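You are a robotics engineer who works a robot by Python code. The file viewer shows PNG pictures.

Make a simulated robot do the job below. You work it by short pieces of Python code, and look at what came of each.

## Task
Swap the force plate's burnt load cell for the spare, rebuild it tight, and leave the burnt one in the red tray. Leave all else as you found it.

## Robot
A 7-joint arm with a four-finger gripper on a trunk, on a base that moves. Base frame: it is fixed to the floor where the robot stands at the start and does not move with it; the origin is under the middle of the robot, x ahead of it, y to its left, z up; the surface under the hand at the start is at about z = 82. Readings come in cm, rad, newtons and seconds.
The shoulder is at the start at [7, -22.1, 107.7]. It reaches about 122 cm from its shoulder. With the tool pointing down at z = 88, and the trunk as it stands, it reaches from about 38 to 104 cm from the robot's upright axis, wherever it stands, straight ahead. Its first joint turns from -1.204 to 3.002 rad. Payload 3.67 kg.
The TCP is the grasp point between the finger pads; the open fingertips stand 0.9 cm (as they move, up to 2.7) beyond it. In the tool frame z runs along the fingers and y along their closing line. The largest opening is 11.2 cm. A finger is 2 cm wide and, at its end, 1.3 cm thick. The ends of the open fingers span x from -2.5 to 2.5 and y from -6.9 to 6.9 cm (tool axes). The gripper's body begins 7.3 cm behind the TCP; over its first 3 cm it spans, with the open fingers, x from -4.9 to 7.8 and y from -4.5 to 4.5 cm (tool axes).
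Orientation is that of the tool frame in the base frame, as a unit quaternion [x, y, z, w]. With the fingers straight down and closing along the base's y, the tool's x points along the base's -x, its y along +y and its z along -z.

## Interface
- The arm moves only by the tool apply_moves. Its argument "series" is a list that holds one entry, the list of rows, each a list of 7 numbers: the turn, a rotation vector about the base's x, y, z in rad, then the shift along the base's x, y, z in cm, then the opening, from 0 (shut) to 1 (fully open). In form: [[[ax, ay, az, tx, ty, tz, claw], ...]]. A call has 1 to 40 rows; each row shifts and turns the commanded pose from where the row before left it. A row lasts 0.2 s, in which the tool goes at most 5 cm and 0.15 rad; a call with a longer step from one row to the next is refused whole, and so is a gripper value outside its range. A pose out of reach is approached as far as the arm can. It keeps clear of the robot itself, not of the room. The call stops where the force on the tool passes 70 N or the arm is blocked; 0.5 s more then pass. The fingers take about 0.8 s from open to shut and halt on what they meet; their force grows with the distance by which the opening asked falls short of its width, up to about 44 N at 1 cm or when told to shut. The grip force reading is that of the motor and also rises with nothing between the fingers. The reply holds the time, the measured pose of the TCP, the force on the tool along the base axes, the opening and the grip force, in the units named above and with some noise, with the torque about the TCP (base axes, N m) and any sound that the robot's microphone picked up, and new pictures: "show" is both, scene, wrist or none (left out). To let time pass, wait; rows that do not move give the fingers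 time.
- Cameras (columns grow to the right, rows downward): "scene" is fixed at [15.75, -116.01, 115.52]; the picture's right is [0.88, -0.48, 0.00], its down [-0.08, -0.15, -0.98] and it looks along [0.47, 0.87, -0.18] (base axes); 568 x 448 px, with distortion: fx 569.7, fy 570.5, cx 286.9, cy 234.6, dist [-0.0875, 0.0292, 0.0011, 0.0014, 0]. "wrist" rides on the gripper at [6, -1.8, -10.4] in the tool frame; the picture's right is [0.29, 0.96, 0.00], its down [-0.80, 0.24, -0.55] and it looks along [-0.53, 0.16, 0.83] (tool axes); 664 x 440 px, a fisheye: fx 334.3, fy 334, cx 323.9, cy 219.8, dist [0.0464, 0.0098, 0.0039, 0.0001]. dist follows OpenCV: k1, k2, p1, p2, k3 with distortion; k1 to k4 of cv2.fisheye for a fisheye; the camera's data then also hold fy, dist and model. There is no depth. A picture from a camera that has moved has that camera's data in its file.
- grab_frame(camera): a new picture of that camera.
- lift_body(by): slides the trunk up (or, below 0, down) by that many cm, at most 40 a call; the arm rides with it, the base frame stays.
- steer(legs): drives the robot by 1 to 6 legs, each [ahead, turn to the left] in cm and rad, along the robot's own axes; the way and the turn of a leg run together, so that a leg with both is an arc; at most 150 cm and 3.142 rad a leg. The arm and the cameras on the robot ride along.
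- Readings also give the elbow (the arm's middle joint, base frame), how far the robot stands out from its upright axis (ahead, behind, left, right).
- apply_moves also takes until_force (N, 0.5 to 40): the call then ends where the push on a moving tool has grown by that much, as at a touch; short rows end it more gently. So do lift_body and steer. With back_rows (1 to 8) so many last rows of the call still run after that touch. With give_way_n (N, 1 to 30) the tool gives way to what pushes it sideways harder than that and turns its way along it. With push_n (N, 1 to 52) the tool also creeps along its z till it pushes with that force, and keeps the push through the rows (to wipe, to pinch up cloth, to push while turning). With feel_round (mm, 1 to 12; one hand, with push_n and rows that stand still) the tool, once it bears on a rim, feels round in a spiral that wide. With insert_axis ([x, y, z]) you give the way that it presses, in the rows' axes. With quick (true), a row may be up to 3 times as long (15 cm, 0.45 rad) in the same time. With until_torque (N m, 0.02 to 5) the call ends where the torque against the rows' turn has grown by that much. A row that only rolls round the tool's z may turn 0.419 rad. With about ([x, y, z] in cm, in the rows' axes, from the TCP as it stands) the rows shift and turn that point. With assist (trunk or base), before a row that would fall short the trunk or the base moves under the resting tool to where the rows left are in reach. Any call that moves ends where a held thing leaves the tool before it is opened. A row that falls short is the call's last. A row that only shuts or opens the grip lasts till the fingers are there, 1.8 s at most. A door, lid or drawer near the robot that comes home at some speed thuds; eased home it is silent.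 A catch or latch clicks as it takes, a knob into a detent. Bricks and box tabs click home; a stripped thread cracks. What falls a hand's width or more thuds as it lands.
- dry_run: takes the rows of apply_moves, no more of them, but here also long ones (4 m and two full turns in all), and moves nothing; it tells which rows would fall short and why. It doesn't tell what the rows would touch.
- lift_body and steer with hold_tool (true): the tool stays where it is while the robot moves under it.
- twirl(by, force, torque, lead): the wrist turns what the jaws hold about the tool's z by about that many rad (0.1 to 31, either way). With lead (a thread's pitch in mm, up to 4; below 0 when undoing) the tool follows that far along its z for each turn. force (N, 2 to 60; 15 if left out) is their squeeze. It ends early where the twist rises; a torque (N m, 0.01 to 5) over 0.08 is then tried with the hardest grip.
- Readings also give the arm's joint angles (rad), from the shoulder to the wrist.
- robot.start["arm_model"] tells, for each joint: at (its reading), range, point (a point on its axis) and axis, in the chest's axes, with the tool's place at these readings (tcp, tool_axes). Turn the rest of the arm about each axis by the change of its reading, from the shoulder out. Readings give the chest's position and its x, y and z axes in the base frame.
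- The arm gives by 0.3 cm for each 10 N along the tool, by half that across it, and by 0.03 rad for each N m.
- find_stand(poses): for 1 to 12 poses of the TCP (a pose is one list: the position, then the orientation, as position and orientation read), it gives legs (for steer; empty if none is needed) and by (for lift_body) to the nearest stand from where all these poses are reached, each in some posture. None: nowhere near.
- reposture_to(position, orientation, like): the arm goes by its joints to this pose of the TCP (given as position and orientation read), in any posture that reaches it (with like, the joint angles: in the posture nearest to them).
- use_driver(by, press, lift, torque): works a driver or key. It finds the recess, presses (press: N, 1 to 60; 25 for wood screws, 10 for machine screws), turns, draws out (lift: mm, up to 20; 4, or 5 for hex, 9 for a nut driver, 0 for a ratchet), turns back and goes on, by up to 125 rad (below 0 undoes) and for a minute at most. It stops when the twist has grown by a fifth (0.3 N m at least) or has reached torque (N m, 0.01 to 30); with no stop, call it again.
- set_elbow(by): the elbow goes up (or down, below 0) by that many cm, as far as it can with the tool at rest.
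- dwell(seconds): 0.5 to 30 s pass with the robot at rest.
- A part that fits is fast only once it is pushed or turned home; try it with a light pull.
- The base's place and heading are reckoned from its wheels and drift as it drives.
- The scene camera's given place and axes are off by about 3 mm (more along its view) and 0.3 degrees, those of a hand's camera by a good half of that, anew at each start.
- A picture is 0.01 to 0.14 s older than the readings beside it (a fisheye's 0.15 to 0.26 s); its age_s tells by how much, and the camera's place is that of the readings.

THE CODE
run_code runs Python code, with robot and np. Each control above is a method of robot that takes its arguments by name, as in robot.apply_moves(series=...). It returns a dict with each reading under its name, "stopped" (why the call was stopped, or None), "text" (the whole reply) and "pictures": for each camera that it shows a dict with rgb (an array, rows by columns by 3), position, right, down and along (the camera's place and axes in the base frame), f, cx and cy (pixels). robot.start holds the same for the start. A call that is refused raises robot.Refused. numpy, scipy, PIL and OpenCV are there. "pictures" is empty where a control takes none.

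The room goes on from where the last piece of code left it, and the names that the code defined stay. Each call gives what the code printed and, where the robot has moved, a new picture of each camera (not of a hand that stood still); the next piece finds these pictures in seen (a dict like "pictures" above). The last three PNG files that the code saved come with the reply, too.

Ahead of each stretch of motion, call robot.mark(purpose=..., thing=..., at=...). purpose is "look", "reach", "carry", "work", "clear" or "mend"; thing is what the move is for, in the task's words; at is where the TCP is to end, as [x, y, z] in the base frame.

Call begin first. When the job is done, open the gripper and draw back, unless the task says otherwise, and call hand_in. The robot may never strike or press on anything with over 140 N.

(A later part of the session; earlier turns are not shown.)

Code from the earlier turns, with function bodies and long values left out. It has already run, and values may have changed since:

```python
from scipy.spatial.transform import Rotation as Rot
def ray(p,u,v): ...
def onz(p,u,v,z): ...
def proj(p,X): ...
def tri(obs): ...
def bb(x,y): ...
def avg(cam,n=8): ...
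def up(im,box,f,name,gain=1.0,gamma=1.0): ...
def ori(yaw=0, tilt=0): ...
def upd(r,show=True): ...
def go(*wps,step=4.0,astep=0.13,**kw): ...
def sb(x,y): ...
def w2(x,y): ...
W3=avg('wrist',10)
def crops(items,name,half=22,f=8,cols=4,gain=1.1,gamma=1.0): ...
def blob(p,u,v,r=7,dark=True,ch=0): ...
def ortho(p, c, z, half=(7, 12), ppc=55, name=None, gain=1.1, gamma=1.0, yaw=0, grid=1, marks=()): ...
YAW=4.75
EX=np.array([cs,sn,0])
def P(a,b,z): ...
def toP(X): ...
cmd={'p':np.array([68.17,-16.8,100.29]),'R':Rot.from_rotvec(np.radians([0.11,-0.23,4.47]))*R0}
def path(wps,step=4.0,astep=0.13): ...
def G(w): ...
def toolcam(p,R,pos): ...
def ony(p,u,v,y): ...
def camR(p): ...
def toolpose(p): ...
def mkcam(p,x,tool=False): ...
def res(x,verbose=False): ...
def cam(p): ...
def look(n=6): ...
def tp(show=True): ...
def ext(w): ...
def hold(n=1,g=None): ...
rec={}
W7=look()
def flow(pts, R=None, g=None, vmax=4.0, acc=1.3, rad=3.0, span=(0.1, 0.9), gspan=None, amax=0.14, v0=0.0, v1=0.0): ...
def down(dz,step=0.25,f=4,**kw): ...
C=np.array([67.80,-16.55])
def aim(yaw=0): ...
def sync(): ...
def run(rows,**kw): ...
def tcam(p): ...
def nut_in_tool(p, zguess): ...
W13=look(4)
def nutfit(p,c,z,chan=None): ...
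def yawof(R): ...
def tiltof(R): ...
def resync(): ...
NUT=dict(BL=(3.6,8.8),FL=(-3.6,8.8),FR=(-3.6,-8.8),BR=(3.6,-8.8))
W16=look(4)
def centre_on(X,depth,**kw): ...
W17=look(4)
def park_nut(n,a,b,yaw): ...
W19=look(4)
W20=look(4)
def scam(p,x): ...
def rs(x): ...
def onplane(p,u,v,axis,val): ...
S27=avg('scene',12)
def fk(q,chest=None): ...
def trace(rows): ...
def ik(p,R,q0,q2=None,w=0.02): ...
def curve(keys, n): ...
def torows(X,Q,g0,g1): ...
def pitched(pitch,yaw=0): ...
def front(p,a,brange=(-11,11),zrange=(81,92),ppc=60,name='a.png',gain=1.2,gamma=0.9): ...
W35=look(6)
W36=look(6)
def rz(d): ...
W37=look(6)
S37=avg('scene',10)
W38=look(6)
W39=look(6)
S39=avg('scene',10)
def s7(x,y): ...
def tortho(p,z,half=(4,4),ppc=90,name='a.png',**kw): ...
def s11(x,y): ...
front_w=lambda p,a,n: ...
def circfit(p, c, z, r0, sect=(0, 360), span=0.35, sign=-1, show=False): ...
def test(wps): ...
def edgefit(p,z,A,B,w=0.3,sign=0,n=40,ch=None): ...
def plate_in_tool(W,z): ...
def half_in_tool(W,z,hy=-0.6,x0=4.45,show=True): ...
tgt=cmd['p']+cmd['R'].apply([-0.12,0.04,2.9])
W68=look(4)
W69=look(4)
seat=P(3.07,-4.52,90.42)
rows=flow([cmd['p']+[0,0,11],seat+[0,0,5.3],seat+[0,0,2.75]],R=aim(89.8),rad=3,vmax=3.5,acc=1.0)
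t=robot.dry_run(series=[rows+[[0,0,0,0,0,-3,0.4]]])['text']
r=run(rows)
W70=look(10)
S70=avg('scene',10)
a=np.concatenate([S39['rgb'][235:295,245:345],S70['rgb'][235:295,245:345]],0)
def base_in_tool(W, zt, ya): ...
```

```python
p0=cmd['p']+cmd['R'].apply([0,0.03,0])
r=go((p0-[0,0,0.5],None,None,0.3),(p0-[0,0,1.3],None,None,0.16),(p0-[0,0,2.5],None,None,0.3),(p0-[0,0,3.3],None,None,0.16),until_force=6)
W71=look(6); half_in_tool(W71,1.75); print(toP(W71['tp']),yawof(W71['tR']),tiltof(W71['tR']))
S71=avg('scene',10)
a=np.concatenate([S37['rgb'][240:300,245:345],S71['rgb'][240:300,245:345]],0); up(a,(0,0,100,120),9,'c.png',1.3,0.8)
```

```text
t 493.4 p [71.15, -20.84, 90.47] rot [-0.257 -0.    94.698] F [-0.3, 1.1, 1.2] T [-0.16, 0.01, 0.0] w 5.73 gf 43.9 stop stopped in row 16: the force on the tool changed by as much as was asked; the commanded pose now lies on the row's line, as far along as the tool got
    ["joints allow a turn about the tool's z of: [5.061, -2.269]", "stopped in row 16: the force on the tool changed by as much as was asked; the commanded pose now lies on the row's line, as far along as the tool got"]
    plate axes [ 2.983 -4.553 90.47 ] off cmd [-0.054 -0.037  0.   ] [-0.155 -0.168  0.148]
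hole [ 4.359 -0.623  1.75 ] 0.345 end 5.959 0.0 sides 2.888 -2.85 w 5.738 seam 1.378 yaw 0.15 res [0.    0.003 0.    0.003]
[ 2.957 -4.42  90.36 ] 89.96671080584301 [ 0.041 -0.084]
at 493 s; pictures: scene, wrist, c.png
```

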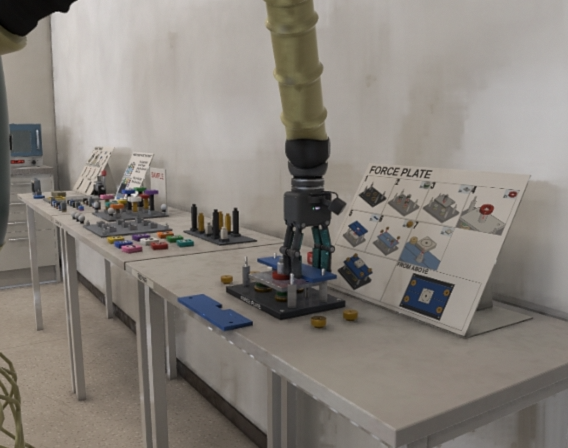

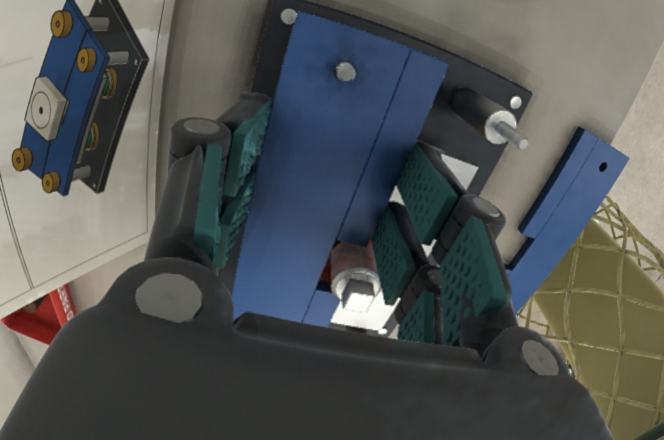

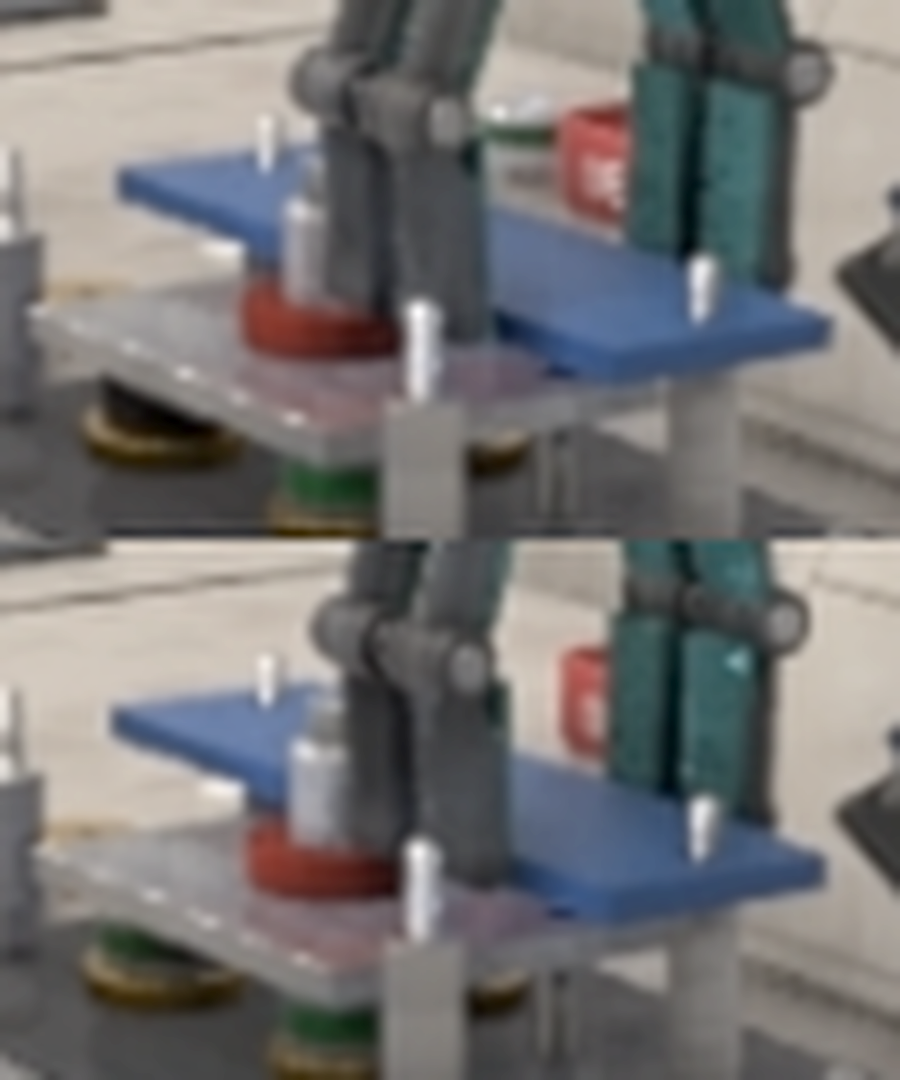

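```python
for W in (W38,W71):
    T=tcam(W); print(circfit(T,(4.3,6.6),2.55,0.8,span=0.3,sign=-1)); base_in_tool(W,7.15,3.0)
```

```text
(array([4.383, 6.632, 2.55 ]), np.float64(0.77673850127198))
  base end [6.63 6.75] 0.02 screws [5.618 9.72 ] [-14.758   9.632] yaw 0.25
(array([4.383, 6.596, 2.55 ]), np.float64(0.7797208007845199))
  base end [6.607 6.75 ] 0.12 screws [5.597 9.693] [-14.84    9.578] yaw 0.32
at 493 s; pictures: none, as the robot has not moved
```

```python
robot.mark(purpose='clear',thing='rear cover half',at=list(cmd['p']+[0,0,5]))
run(hold(1,G(6.7)))
robot.mark(purpose='reach',thing='front cover half',at=list(P(-15.7,-4.45,84.85)))
rows=flow([cmd['p']+[0,0,5.8],P(-15.7,-4.45,96),P(-15.7,-4.45,87.8)],R=aim(89.8),g=G(6.9),span=(0.2,0.8),rad=3)
t=robot.dry_run(series=[rows+[[0,0,0,0,0,-3.2,0.6]]])['text']; print(t); assert t.startswith('every')
r=run(rows); print(r['joint angles'])
W72=look(6); print(toP(W72['tp']),yawof(W72['tR']),tiltof(W72['tR']))
half_in_tool(W72,W72['tp'][2]-82.85,hy=0.6)
tortho(W72,W72['tp'][2]-82.85,half=(8,5),ppc=55,marks=[(4.4,0.65,0.39)]);
```

```text
t 494.0 p [71.12, -20.71, 90.38] rot [-0.257 -0.    94.698] F [0.8, -0.5, -0.1] T [0.01, 0.02, -0.03] w 6.64 gf 0.0 stop None
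    ['mean force: [0.0, 0.15, 0.66]', "joints allow a turn about the tool's z of: [5.061, -2.269]"]
    plate axes [ 2.964 -4.421 90.38 ] off cmd [-0.084  0.093 -0.09 ] [-0.155 -0.168  0.148]
every row is in reach
t 496.8 p [52.48, -22.45, 87.68] rot [ 0.129 -0.129 94.62 ] F [0.4, 0.9, -0.9] T [0.02, -0.01, 0.0] w 6.85 gf 0.0 stop None
    ["joints allow a turn about the tool's z of: [6.283, -2.793]"]
    plate axes [-15.756  -4.611  87.68 ] off cmd [-0.042 -0.165 -0.12 ] [0.162 0.006 0.07 ]
[2.286, 0.29, 0.157, 2.29, -1.566, -0.307, -0.202]
[-15.842  -4.576  87.736] 89.9061243145241 [0.01  0.058]
hole [4.427 0.649 4.886] 0.401 end 6.037 0.09 sides 2.85 -2.89 w 5.74 seam -1.269 yaw 0.08 res [0.003 0.    0.    0.003]
at 497 s; pictures: scene, wrist, a.png
```

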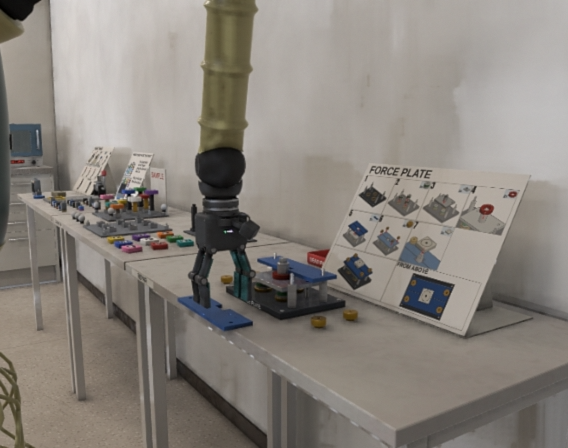

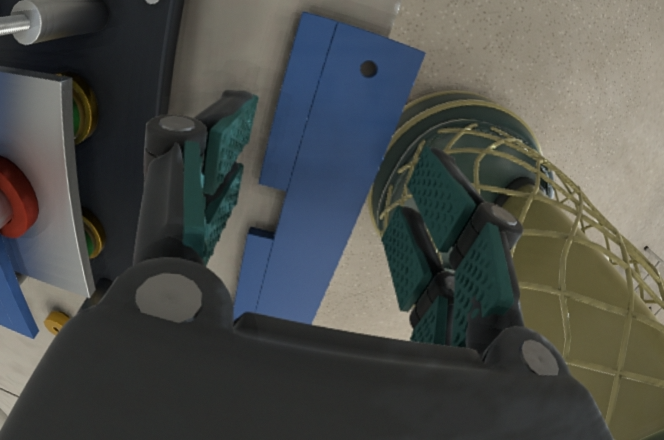

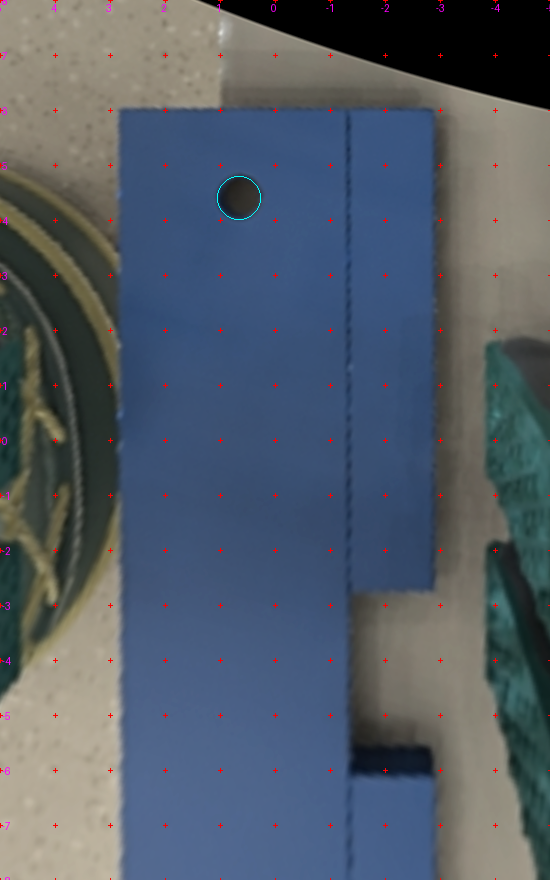

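```python
tgt=cmd['p']+cmd['R'].apply([0.03,-0.03,2.88])
r=go((tgt+[0,0,1.2],None,None,0.9),(tgt,None,G(6.7),0.4),until_force=5)
W73=look(4); h,yw,w_,mid=half_in_tool(W73,2.0,hy=0.6); print(toP(W73['tp']),yawof(W73['tR']),tiltof(W73['tR']))
S73=avg('scene',8); up(S73['rgb'],(165,270,265,340),10,'c.png',1.3,0.8)
```

```text
t 498.6 p [52.54, -22.45, 84.97] rot [ 0.129 -0.    94.62 ] F [0.6, -0.3, -1.2] T [0.01, 0.01, -0.04] w 6.63 gf 0.0 stop None
    ["joints allow a turn about the tool's z of: [3.142, -4.189]"]
    plate axes [-15.696  -4.616  84.97 ] off cmd [-0.015 -0.138  0.05 ] [0.078 0.084 0.07 ]
hole [4.449 0.71  2.   ] 0.401 end 6.062 -0.01 sides 2.907 -2.822 w 5.729 seam -1.206 yaw -0.0 res [0.004 0.004 0.002 0.004]
[-15.634  -4.715  84.792] 89.85753265297242 [-0.083 -0.006]
at 499 s; pictures: scene, wrist, c.png
```

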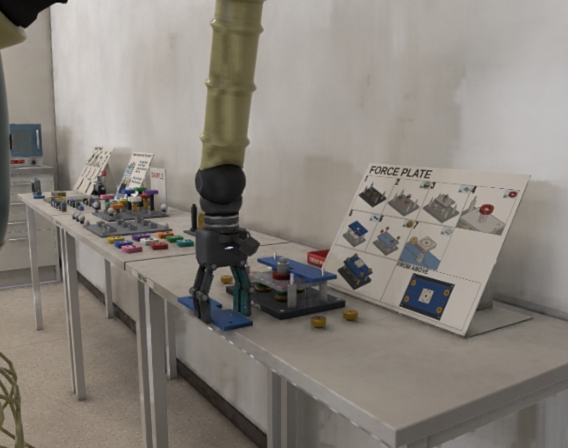

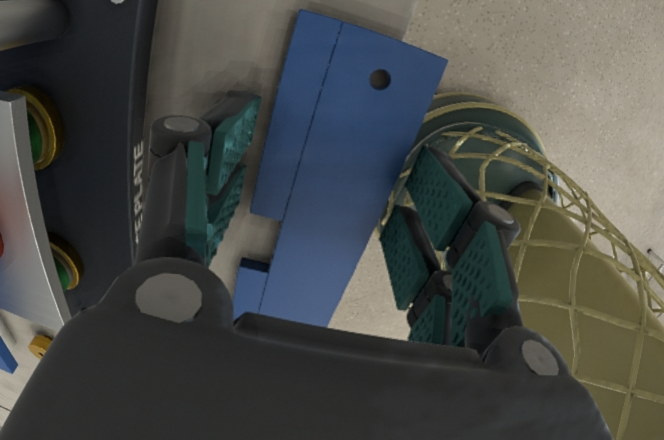

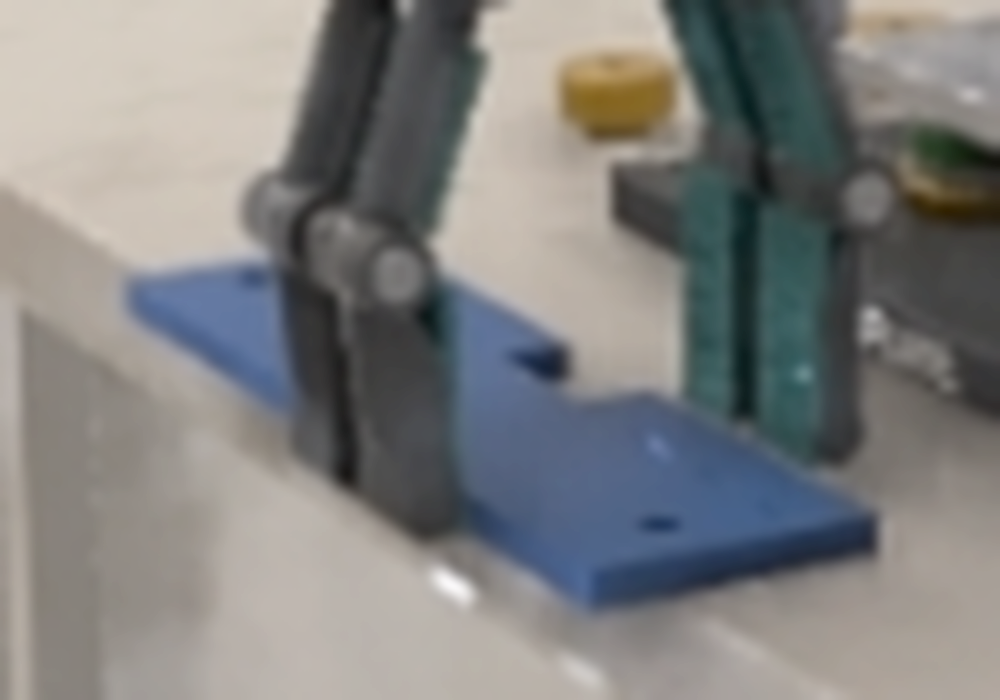

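```python
robot.mark(purpose='carry',thing='front cover half',at=list(P(-2.9,-4.4,91.1)))
run([[0,0,0,0,0,-0.06,G(4.6)]]+hold(2,G(4.6)))
W74=look(4); half_in_tool(W74,2.0,hy=0.6)
run(flow([cmd['p']+[0,0,1.5]],vmax=0.8,acc=0.5))
W75=look(6); half_in_tool(W75,2.0,hy=0.6); print(toP(W75['tp']),yawof(W75['tR']),tiltof(W75['tR']))
up(np.concatenate([W74['rgb'][:350,200:540],W75['rgb'][:350,200:540]],1),(0,0,680,350),2,'b.png',1.2,0.9)
S75=avg('scene',8); up(S75['rgb'],(165,270,265,340),10,'c.png',1.3,0.8)
```

```text
t 499.5 p [52.53, -22.47, 85.01] rot [ 0.257  0.129 94.62 ] F [0.1, 0.2, 3.3] T [-0.11, 0.02, -0.02] w 5.73 gf 43.8 stop None
    ['mean force: [-0.02, -0.02, 1.96]', "joints allow a turn about the tool's z of: [3.142, -4.189]"]
    plate axes [-15.708  -4.635  85.01 ] off cmd [-0.025 -0.158  0.15 ] [0.071 0.246 0.07 ]
hole [4.539 0.649 2.   ] 0.403 end 6.148 -0.05 sides 2.833 -2.877 w 5.711 seam -1.254 yaw -0.14 res [0.001 0.005 0.002 0.003]
t 500.6 p [52.59, -22.38, 86.26] rot [ 0.129 -0.    94.62 ] F [-0.6, 0.3, -1.9] T [-0.06, -0.02, 0.02] w 5.73 gf 43.5 stop None
    ["joints allow a turn about the tool's z of: [3.142, -4.189]"]
    plate axes [-15.641  -4.55   86.26 ] off cmd [ 0.035 -0.068 -0.1  ] [0.078 0.084 0.07 ]
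hole [4.535 0.648 2.   ] 0.398 end 6.15 -0.16 sides 2.834 -2.878 w 5.712 seam -1.253 yaw -0.16 res [0.002 0.005 0.003 0.003]
[-15.558  -4.467  86.201] 89.84631851298064 [-0.175 -0.037]
at 501 s; pictures: scene, wrist, b.png, c.png
```

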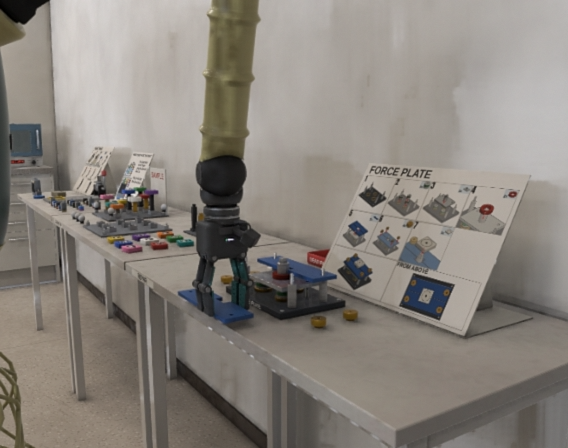

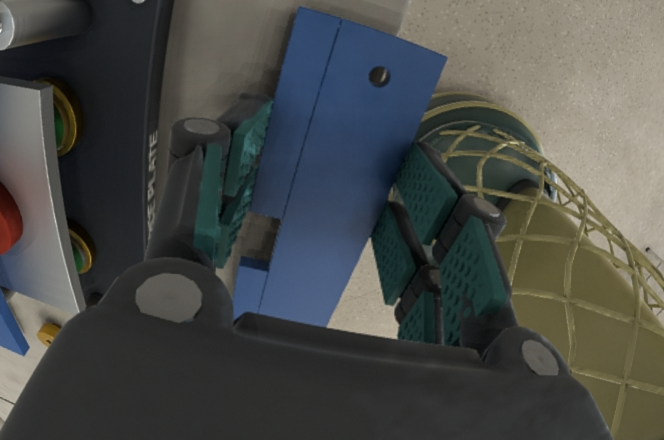

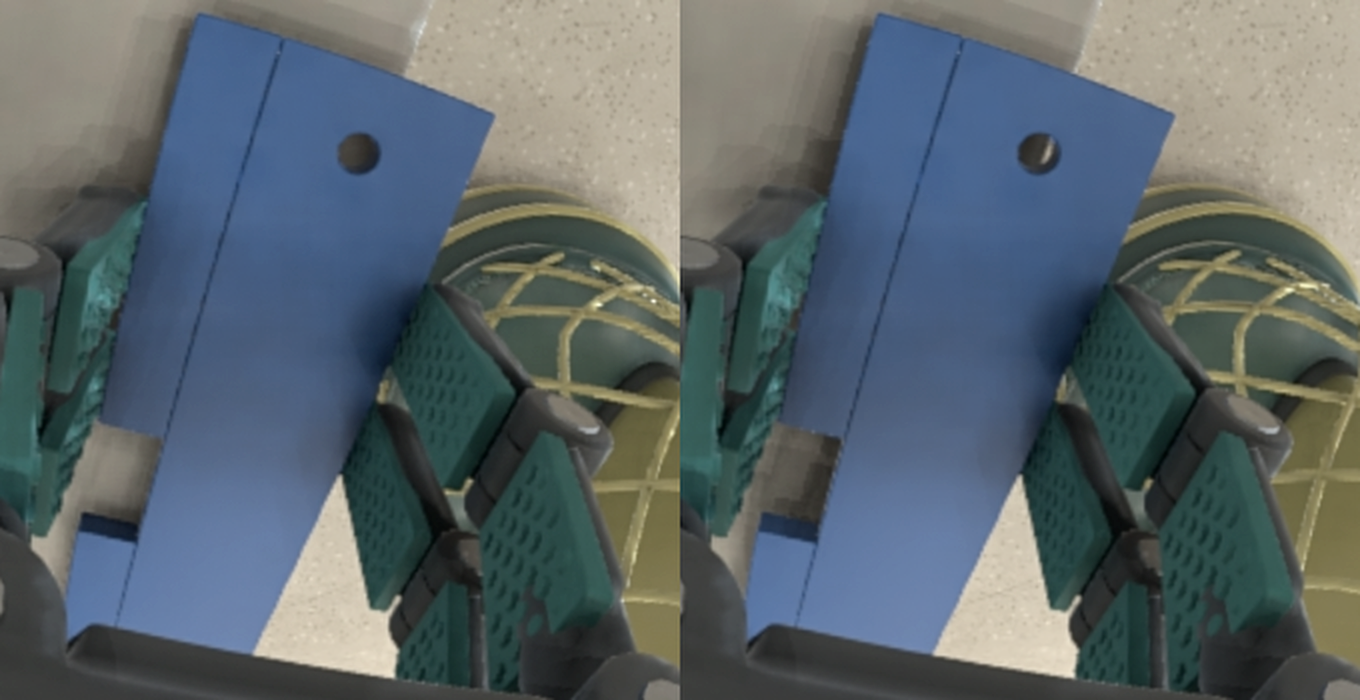

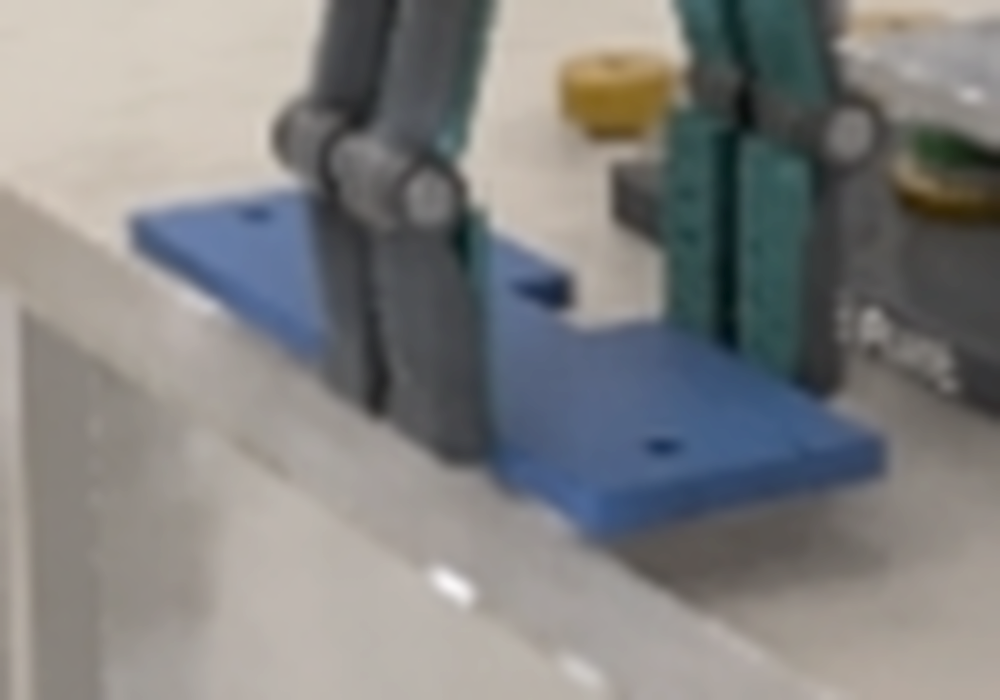

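```python
seatF=P(-2.95,-4.25,90.72)
rows=flow([cmd['p']+[0,0,9.6],seatF+[0,0,5.2],seatF+[0,0,2.8]],R=aim(89.42),rad=2.5,vmax=2.5,acc=0.8)
t=robot.dry_run(series=[rows+[[0,0,0,0,0,-3,0.4]]])['text']; print(t); assert t.startswith('every')
r=run(rows); print(r['joint angles'])
W76=look(10); half_in_tool(W76,2.085,hy=0.6); print(toP(W76['tp']),yawof(W76['tR']),tiltof(W76['tR']))
crops([(W76,379,76)],'a.png',half=16,f=20,cols=3,gain=1.8,gamma=0.7)
tortho(W76,W76['tp'][2]-88.62,half=(15,10),ppc=40,name='b.png');
S76=avg('scene',10); up(S76['rgb'],(230,235,340,310),9,'c.png',1.3,0.8)
```

```text
every row is in reach
t 503.4 p [65.08, -21.13, 93.37] rot [-0.257 -0.129 94.134] F [0.8, 0.2, -1.4] T [-0.07, -0.02, -0.01] w 5.73 gf 43.1 stop None
    ["joints allow a turn about the tool's z of: [4.712, -2.443]"]
    plate axes [-3.09  -4.339 93.37 ] off cmd [-0.132 -0.1   -0.15 ] [-0.072 -0.246 -0.036]
[2.278, 0.426, 0.353, 2.033, -1.119, -0.607, -0.691]
hole [4.539 0.675 2.085] 0.411 end 6.16 -0.18 sides 2.86 -2.878 w 5.738 seam -1.249 yaw -0.16 res [0.004 0.001 0.004 0.005]
[-2.826 -4.283 93.263] 89.32764193441321 [ 0.156 -0.022]
at 503 s; pictures: scene, wrist, a.png, b.png, c.png
```

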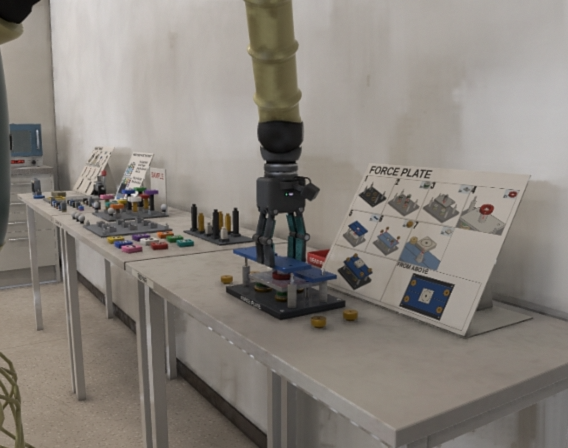

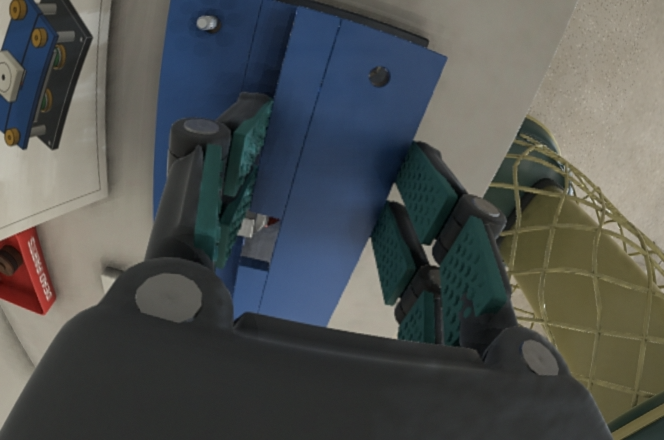

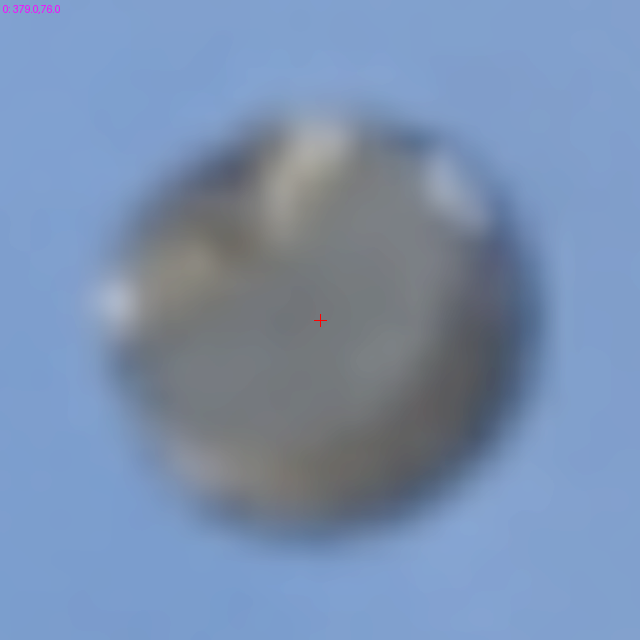

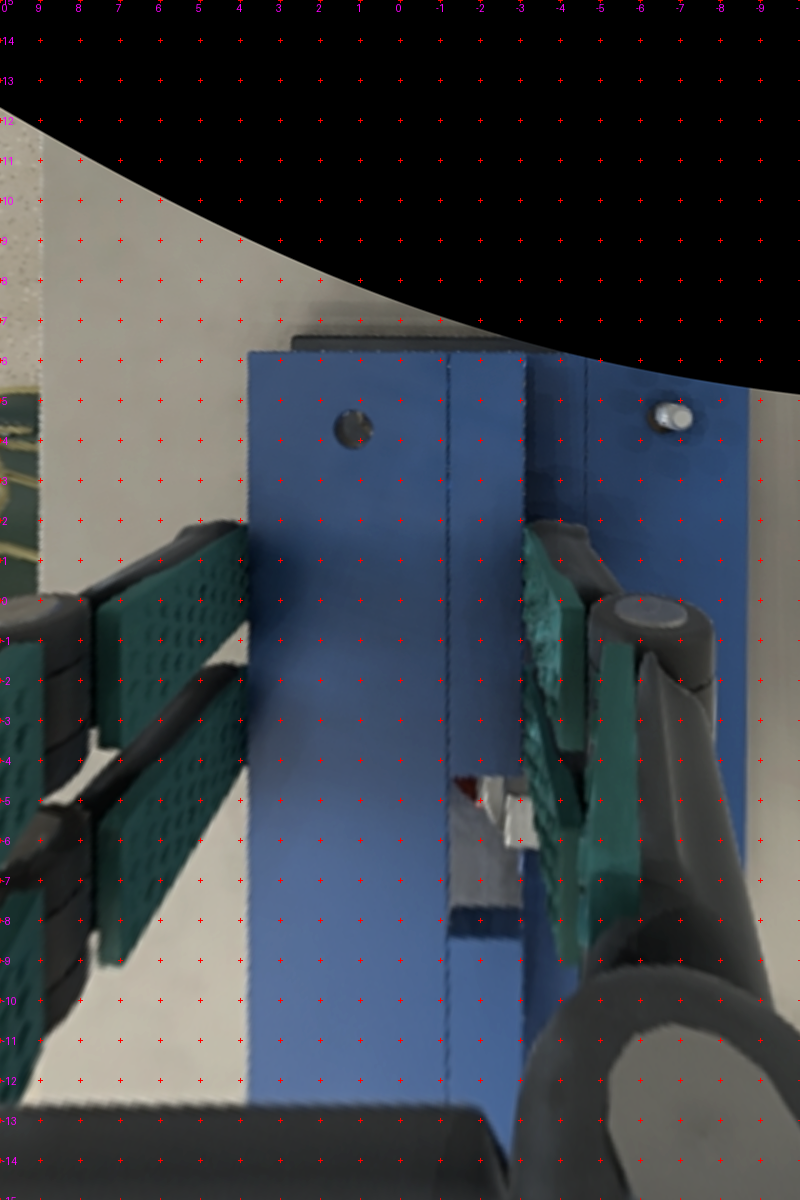

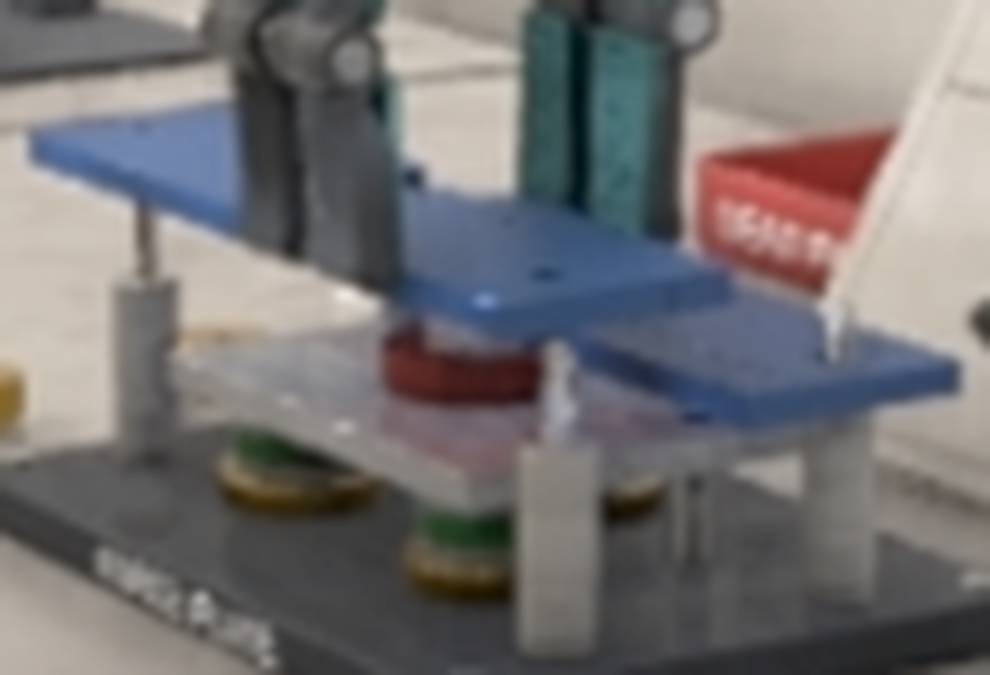

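```python
T=tcam(W76); zc=W76['tp'][2]-88.62
crops([(W76,207,22)],'a.png',half=16,f=20,cols=3,gain=1.0,gamma=1.0)
e1=edgefit(T,zc,(-6,-8.7),(4.5,-8.7),w=0.4,ch=[-0.6,0,0.6]); e2=edgefit(T,zc,(2.5,-4.62),(5.8,-4.62),w=0.25,sign=1); e2b=edgefit(T,zc,(2.5,-4.62),(5.8,-4.62),w=0.25,sign=-1)
print('rear outer edge',e1,'seam',e2,e2b)
print('base end',edgefit(T,zc+5.37,(6.8,-2),(6.8,4),w=0.5),'base front',edgefit(T,zc+5.37,(6.3,4.4),(6.75,4.4),w=0.5))
print('stud tip',circfit(T,(4.65,-6.5),zc-1.38,0.2,span=0.15,sign=-1))
print('rear hole',circfit(T,(4.6,-6.55),zc,0.4,span=0.15,sign=1,sect=(-60,200)))
print('front tip guess',onz(T,379+(215-320)/20,76+(185-320)/20,zc-1.38))
```

```text
rear outer edge (array([-0.75 , -8.669]), np.float64(-0.43027835795278896), np.float64(0.003989049873551961)) seam (array([ 4.15 , -4.584]), np.float64(-0.38705516326404027), np.float64(0.0032851449098836964)) (array([ 4.15, -4.68]), np.float64(-0.3248748761427441), np.float64(0.004242569187528664))
base end (array([6.89, 1.  ]), np.float64(-0.5808426335322362), np.float64(0.003302349587777087)) base front (array([6.525, 4.371]), np.float64(-1.8942272356371233), np.float64(0.0038015035935280994))
stud tip (array([ 4.67 , -6.596,  3.263]), np.float64(0.212077047644333))
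rear hole (array([ 4.591, -6.559,  4.643]), np.float64(0.43193128350514287))
front tip guess [4.623 0.599 3.263]
at 503 s; pictures: a.png
```

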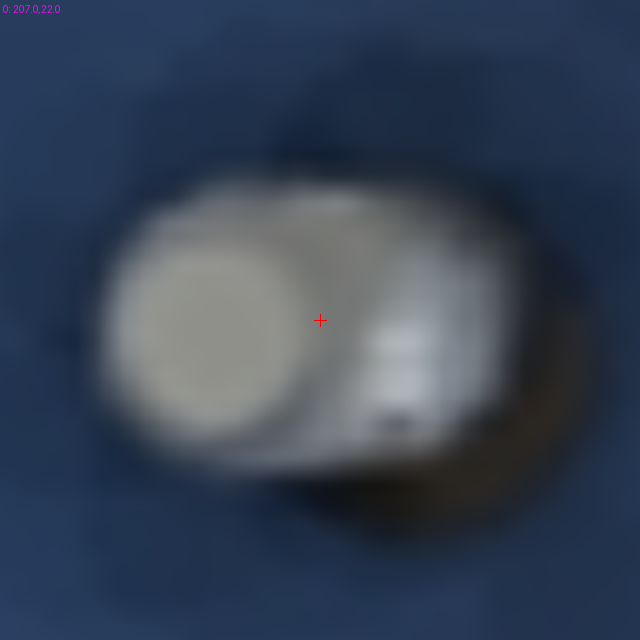

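```python
p0=cmd['p']+cmd['R'].apply([0.15,-0.05,0])
r=go((p0-[0,0,0.12],rz(0.25)*cmd['R'],None,0.15),(p0-[0,0,1.2],None,None,0.16),(p0-[0,0,2.05],None,None,0.22),until_force=5)
W77=look(8); half_in_tool(W77,2.085,hy=0.6); print(toP(W77['tp']),yawof(W77['tR']),tiltof(W77['tR']))
up(W77['rgb'],(150,0,500,340),3,'a.png',1.3,0.8)
S77=avg('scene',10); up(S77['rgb'],(230,235,340,310),9,'c.png',1.3,0.8)
```

```text
t 506.5 p [65.28, -21.11, 91.41] rot [-0.257 -0.129 94.62 ] F [0.8, -0.3, -1.0] T [-0.08, -0.01, -0.01] w 5.73 gf 43.9 stop None
    ["joints allow a turn about the tool's z of: [5.061, -2.443]"]
    plate axes [-2.889 -4.336 91.41 ] off cmd [ 0.007  0.066 -0.06 ] [-0.072 -0.246  0.2  ]
hole [4.57  0.72  2.085] 0.274 end 6.161 -0.18 sides 2.862 -2.885 w 5.747 seam -1.249 yaw -0.17 res [0.004 0.002 0.003 0.003]
[-2.857 -4.26  91.401] 89.79516281970066 [ 0.182 -0.038]
at 506 s; pictures: scene, wrist, a.png, c.png
```

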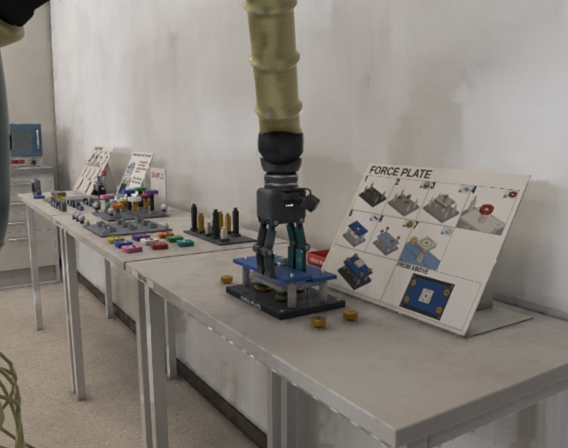

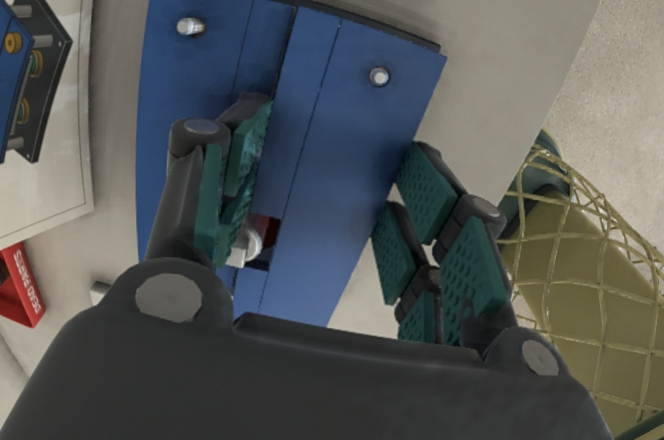

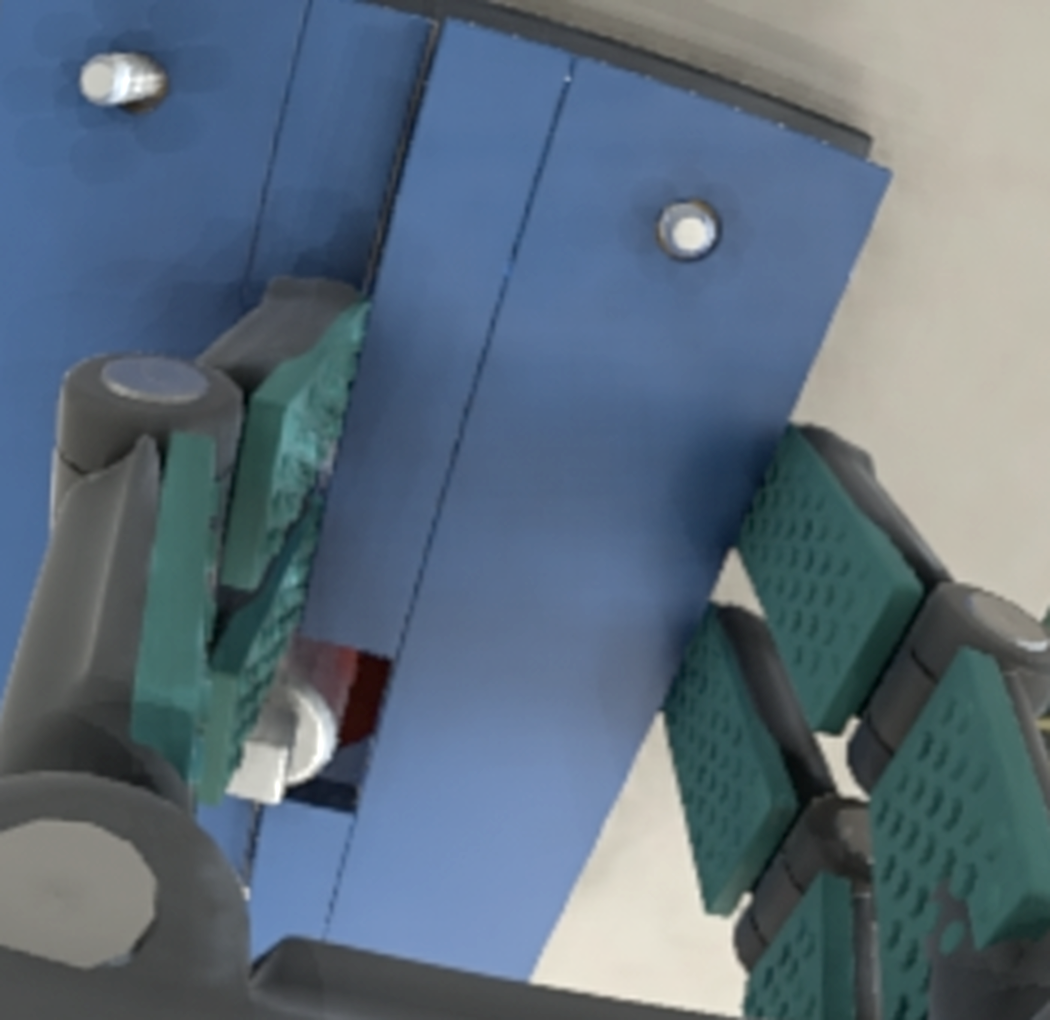

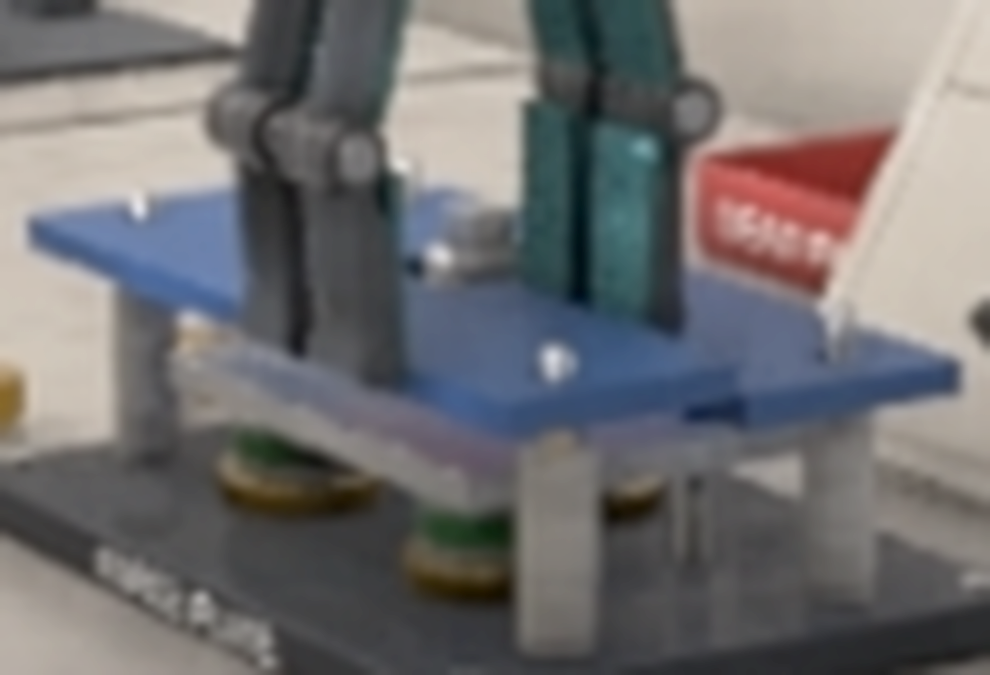

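```python
r=down(0.27,step=0.14,f=3)
robot.mark(purpose='clear',thing='front cover half',at=list(cmd['p']+[0,0,4]))
run(hold(2,G(6.4)))
run(flow([cmd['p']+[0,0,4.0]],vmax=2.0,acc=1.0))
W78=look(8); print(toP(W78['tp']))
ortho(W78,C,88.62,half=(7,12),name='a.png',yaw=YAW,marks=[(-3.6,-8.8,0.3),(-3.6,8.8,0.3),(3.6,-8.8,0.3)]);
S78=avg('scene',12)
a=np.concatenate([S27['rgb'][250:310,230:345],S78['rgb'][250:310,230:345]],0); up(a,(0,0,115,120),9,'c.png',1.3,0.8)
```

```text
t 507.3 p [65.24, -21.12, 91.09] rot [-0.129 -0.129 94.62 ] F [0.2, 0.5, -1.2] T [-0.06, -0.04, 0.02] w 5.73 gf 43.9 stop None
    ["joints allow a turn about the tool's z of: [5.061, -2.443]"]
    plate axes [-2.93  -4.342 91.09 ] off cmd [-0.033  0.056 -0.11 ] [ 0.006 -0.162  0.2  ]
t 508.2 p [65.21, -21.18, 91.26] rot [-0.129 -0.129 94.62 ] F [-0.1, -0.5, -0.1] T [0.01, 0.01, 0.0] w 6.33 gf 0.0 stop None
    ['mean force: [0.07, 0.17, -0.36]', "joints allow a turn about the tool's z of: [5.061, -2.443]"]
    plate axes [-2.965 -4.4   91.26 ] off cmd [-0.063 -0.004  0.06 ] [ 0.006 -0.162  0.2  ]
t 509.5 p [65.27, -21.23, 95.07] rot [-0.129 -0.129 94.62 ] F [-0.5, 0.4, 0.2] T [-0.02, 0.0, 0.04] w 6.33 gf 0.1 stop None
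    ["joints allow a turn about the tool's z of: [4.712, -2.443]"]
    plate axes [-2.909 -4.454 95.07 ] off cmd [-0.003 -0.054 -0.13 ] [ 0.006 -0.162  0.2  ]
[-2.825 -4.585 95.138]
at 509 s; pictures: scene, wrist, a.png, c.png
```

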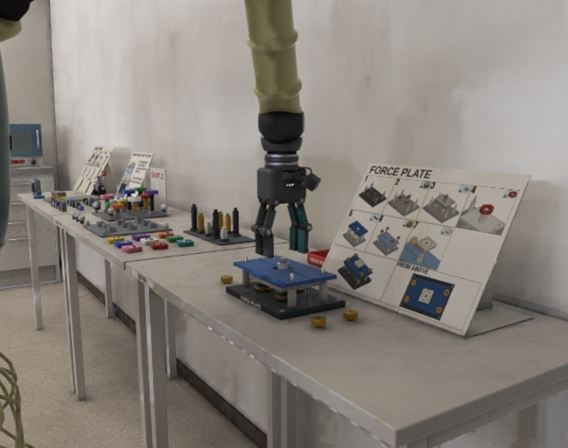

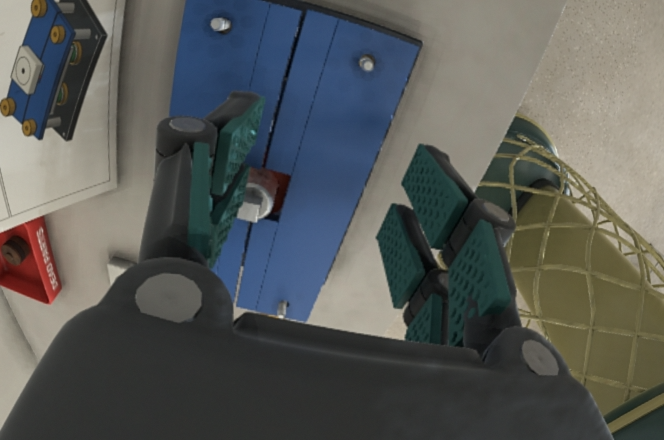

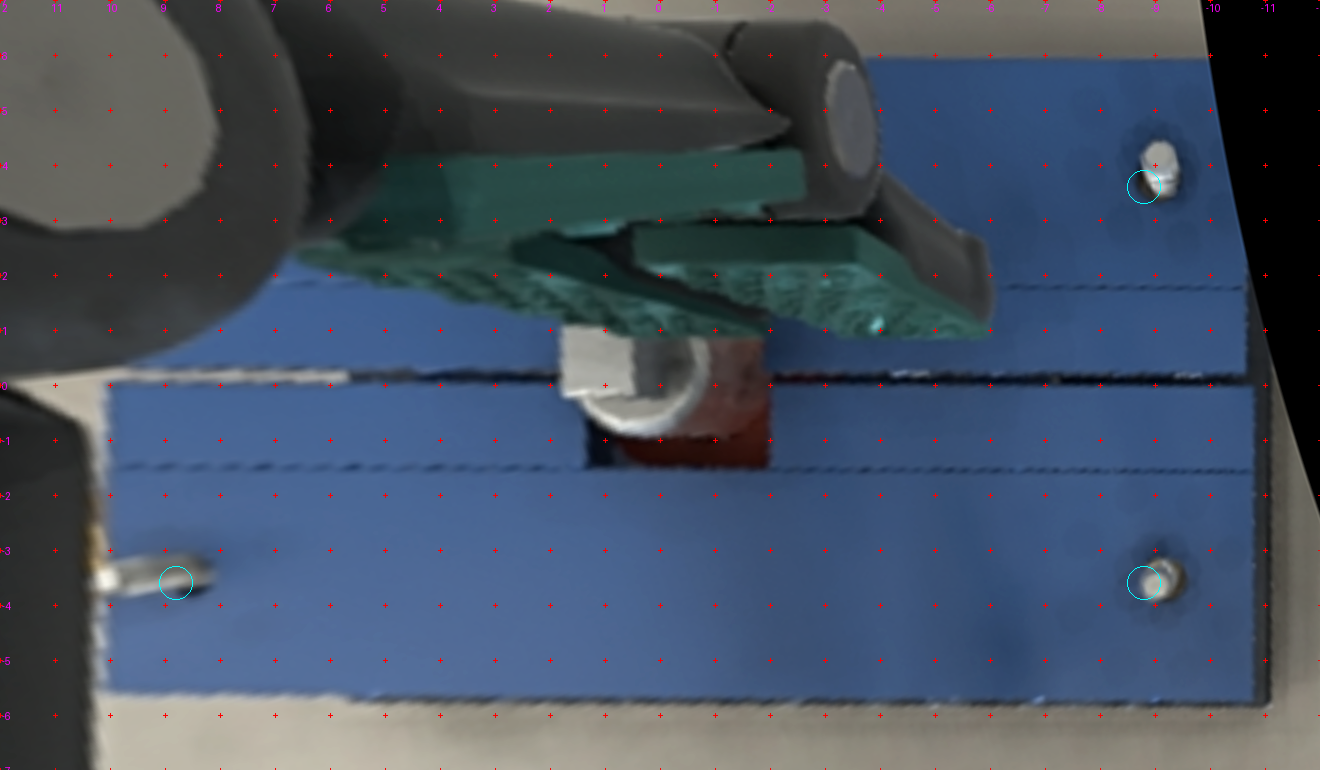

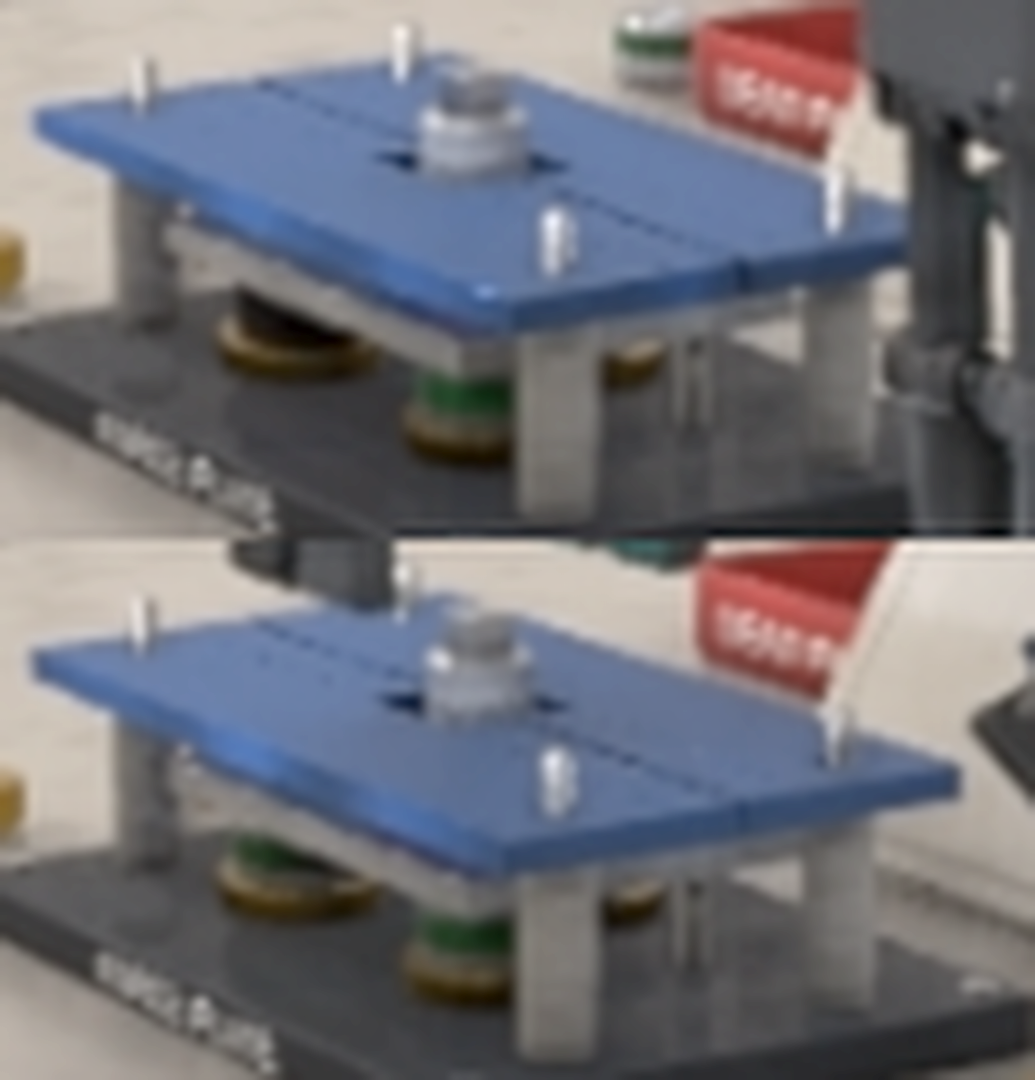

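```python
def screw(W,n,show=True):
    sa,sb_=np.sign(NUT[n]); c,r_=circfit(W,P(6.65*sa,10.2*sb_,0),83.3,0.38,span=0.33,sign=-1)
    c,r_=circfit(W,c,83.3,0.38,span=0.15,sign=-1); return toP(c),r_
for W,n in ((W16,'FL'),(W17,'FL'),(cam(W3),'FL'),(W7,'FL'),(W19,'FR'),(W20,'FR'),(W13,'BL')):
    sc,r_=screw(W,n); c=toP(nutfit(W,P(*NUT[n],0),90.35 if W is not W13 else 90.45)[0]); print(n,sc[:2],round(r_,2),c[:2],'screw-stud',(sc-c)[:2])
for W in (W35,W36,W37,W39,W70,W71):
    sc,r_=screw(W,'FR'); c=toP(circfit(W,P(-3.5,-8.9,0),87.85,0.8,span=0.3,sign=-1)[0]); print('FR',sc[:2],round(r_,2),c[:2],'screw-post',(sc-c)[:2])
for n in NUT: print(n,toP(rec[n+'_table']['cmd']),toP(rec[n+'_table']['meas']))
```

```text
FL [-6.836 10.048] 0.39 [-3.369  8.746] screw-stud [-3.468  1.302]
FL [-6.337  9.94 ] 0.39 [-3.54   8.638] screw-stud [-2.797  1.302]
FL [-6.639 10.29 ] 0.39 [-3.637  8.86 ] screw-stud [-3.002  1.429]
FL [-6.526 10.327] 0.39 [-3.605  8.891] screw-stud [-2.922  1.436]
FR [ -6.407 -10.133] 0.4 [-3.528 -8.972] screw-stud [-2.88  -1.161]
FR [ -6.503 -10.124] 0.39 [-3.709 -8.984] screw-stud [-2.795 -1.14 ]
BL [6.672 9.923] 0.4 [3.759 8.783] screw-stud [2.913 1.141]
FR [ -6.609 -10.187] 0.38 [-3.555 -8.962] screw-post [-3.054 -1.225]
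FR [ -6.572 -10.214] 0.38 [-3.514 -8.987] screw-post [-3.058 -1.227]
FR [ -6.615 -10.12 ] 0.37 [-3.513 -8.898] screw-post [-3.102 -1.222]
FR [ -6.652 -10.035] 0.38 [-3.565 -8.81 ] screw-post [-3.087 -1.225]
FR [-6.251 -9.961] 0.36 [-3.203 -8.788] screw-post [-3.047 -1.174]
FR [ -6.728 -10.022] 0.38 [-3.614 -8.806] screw-post [-3.114 -1.216]
BL [ 3.6 17.5 85.3] [ 3.49  17.481 85.3  ]
FL [-3.6  17.5  85.11] [-3.612 17.519 85.11 ]
FR [ -3.6 -17.5  85.3] [ -3.609 -17.351  85.3  ]
BR [  3.6  -17.5   85.27] [  3.329 -17.295  85.27 ]
at 509 s; pictures: none, as the robot has not moved
```

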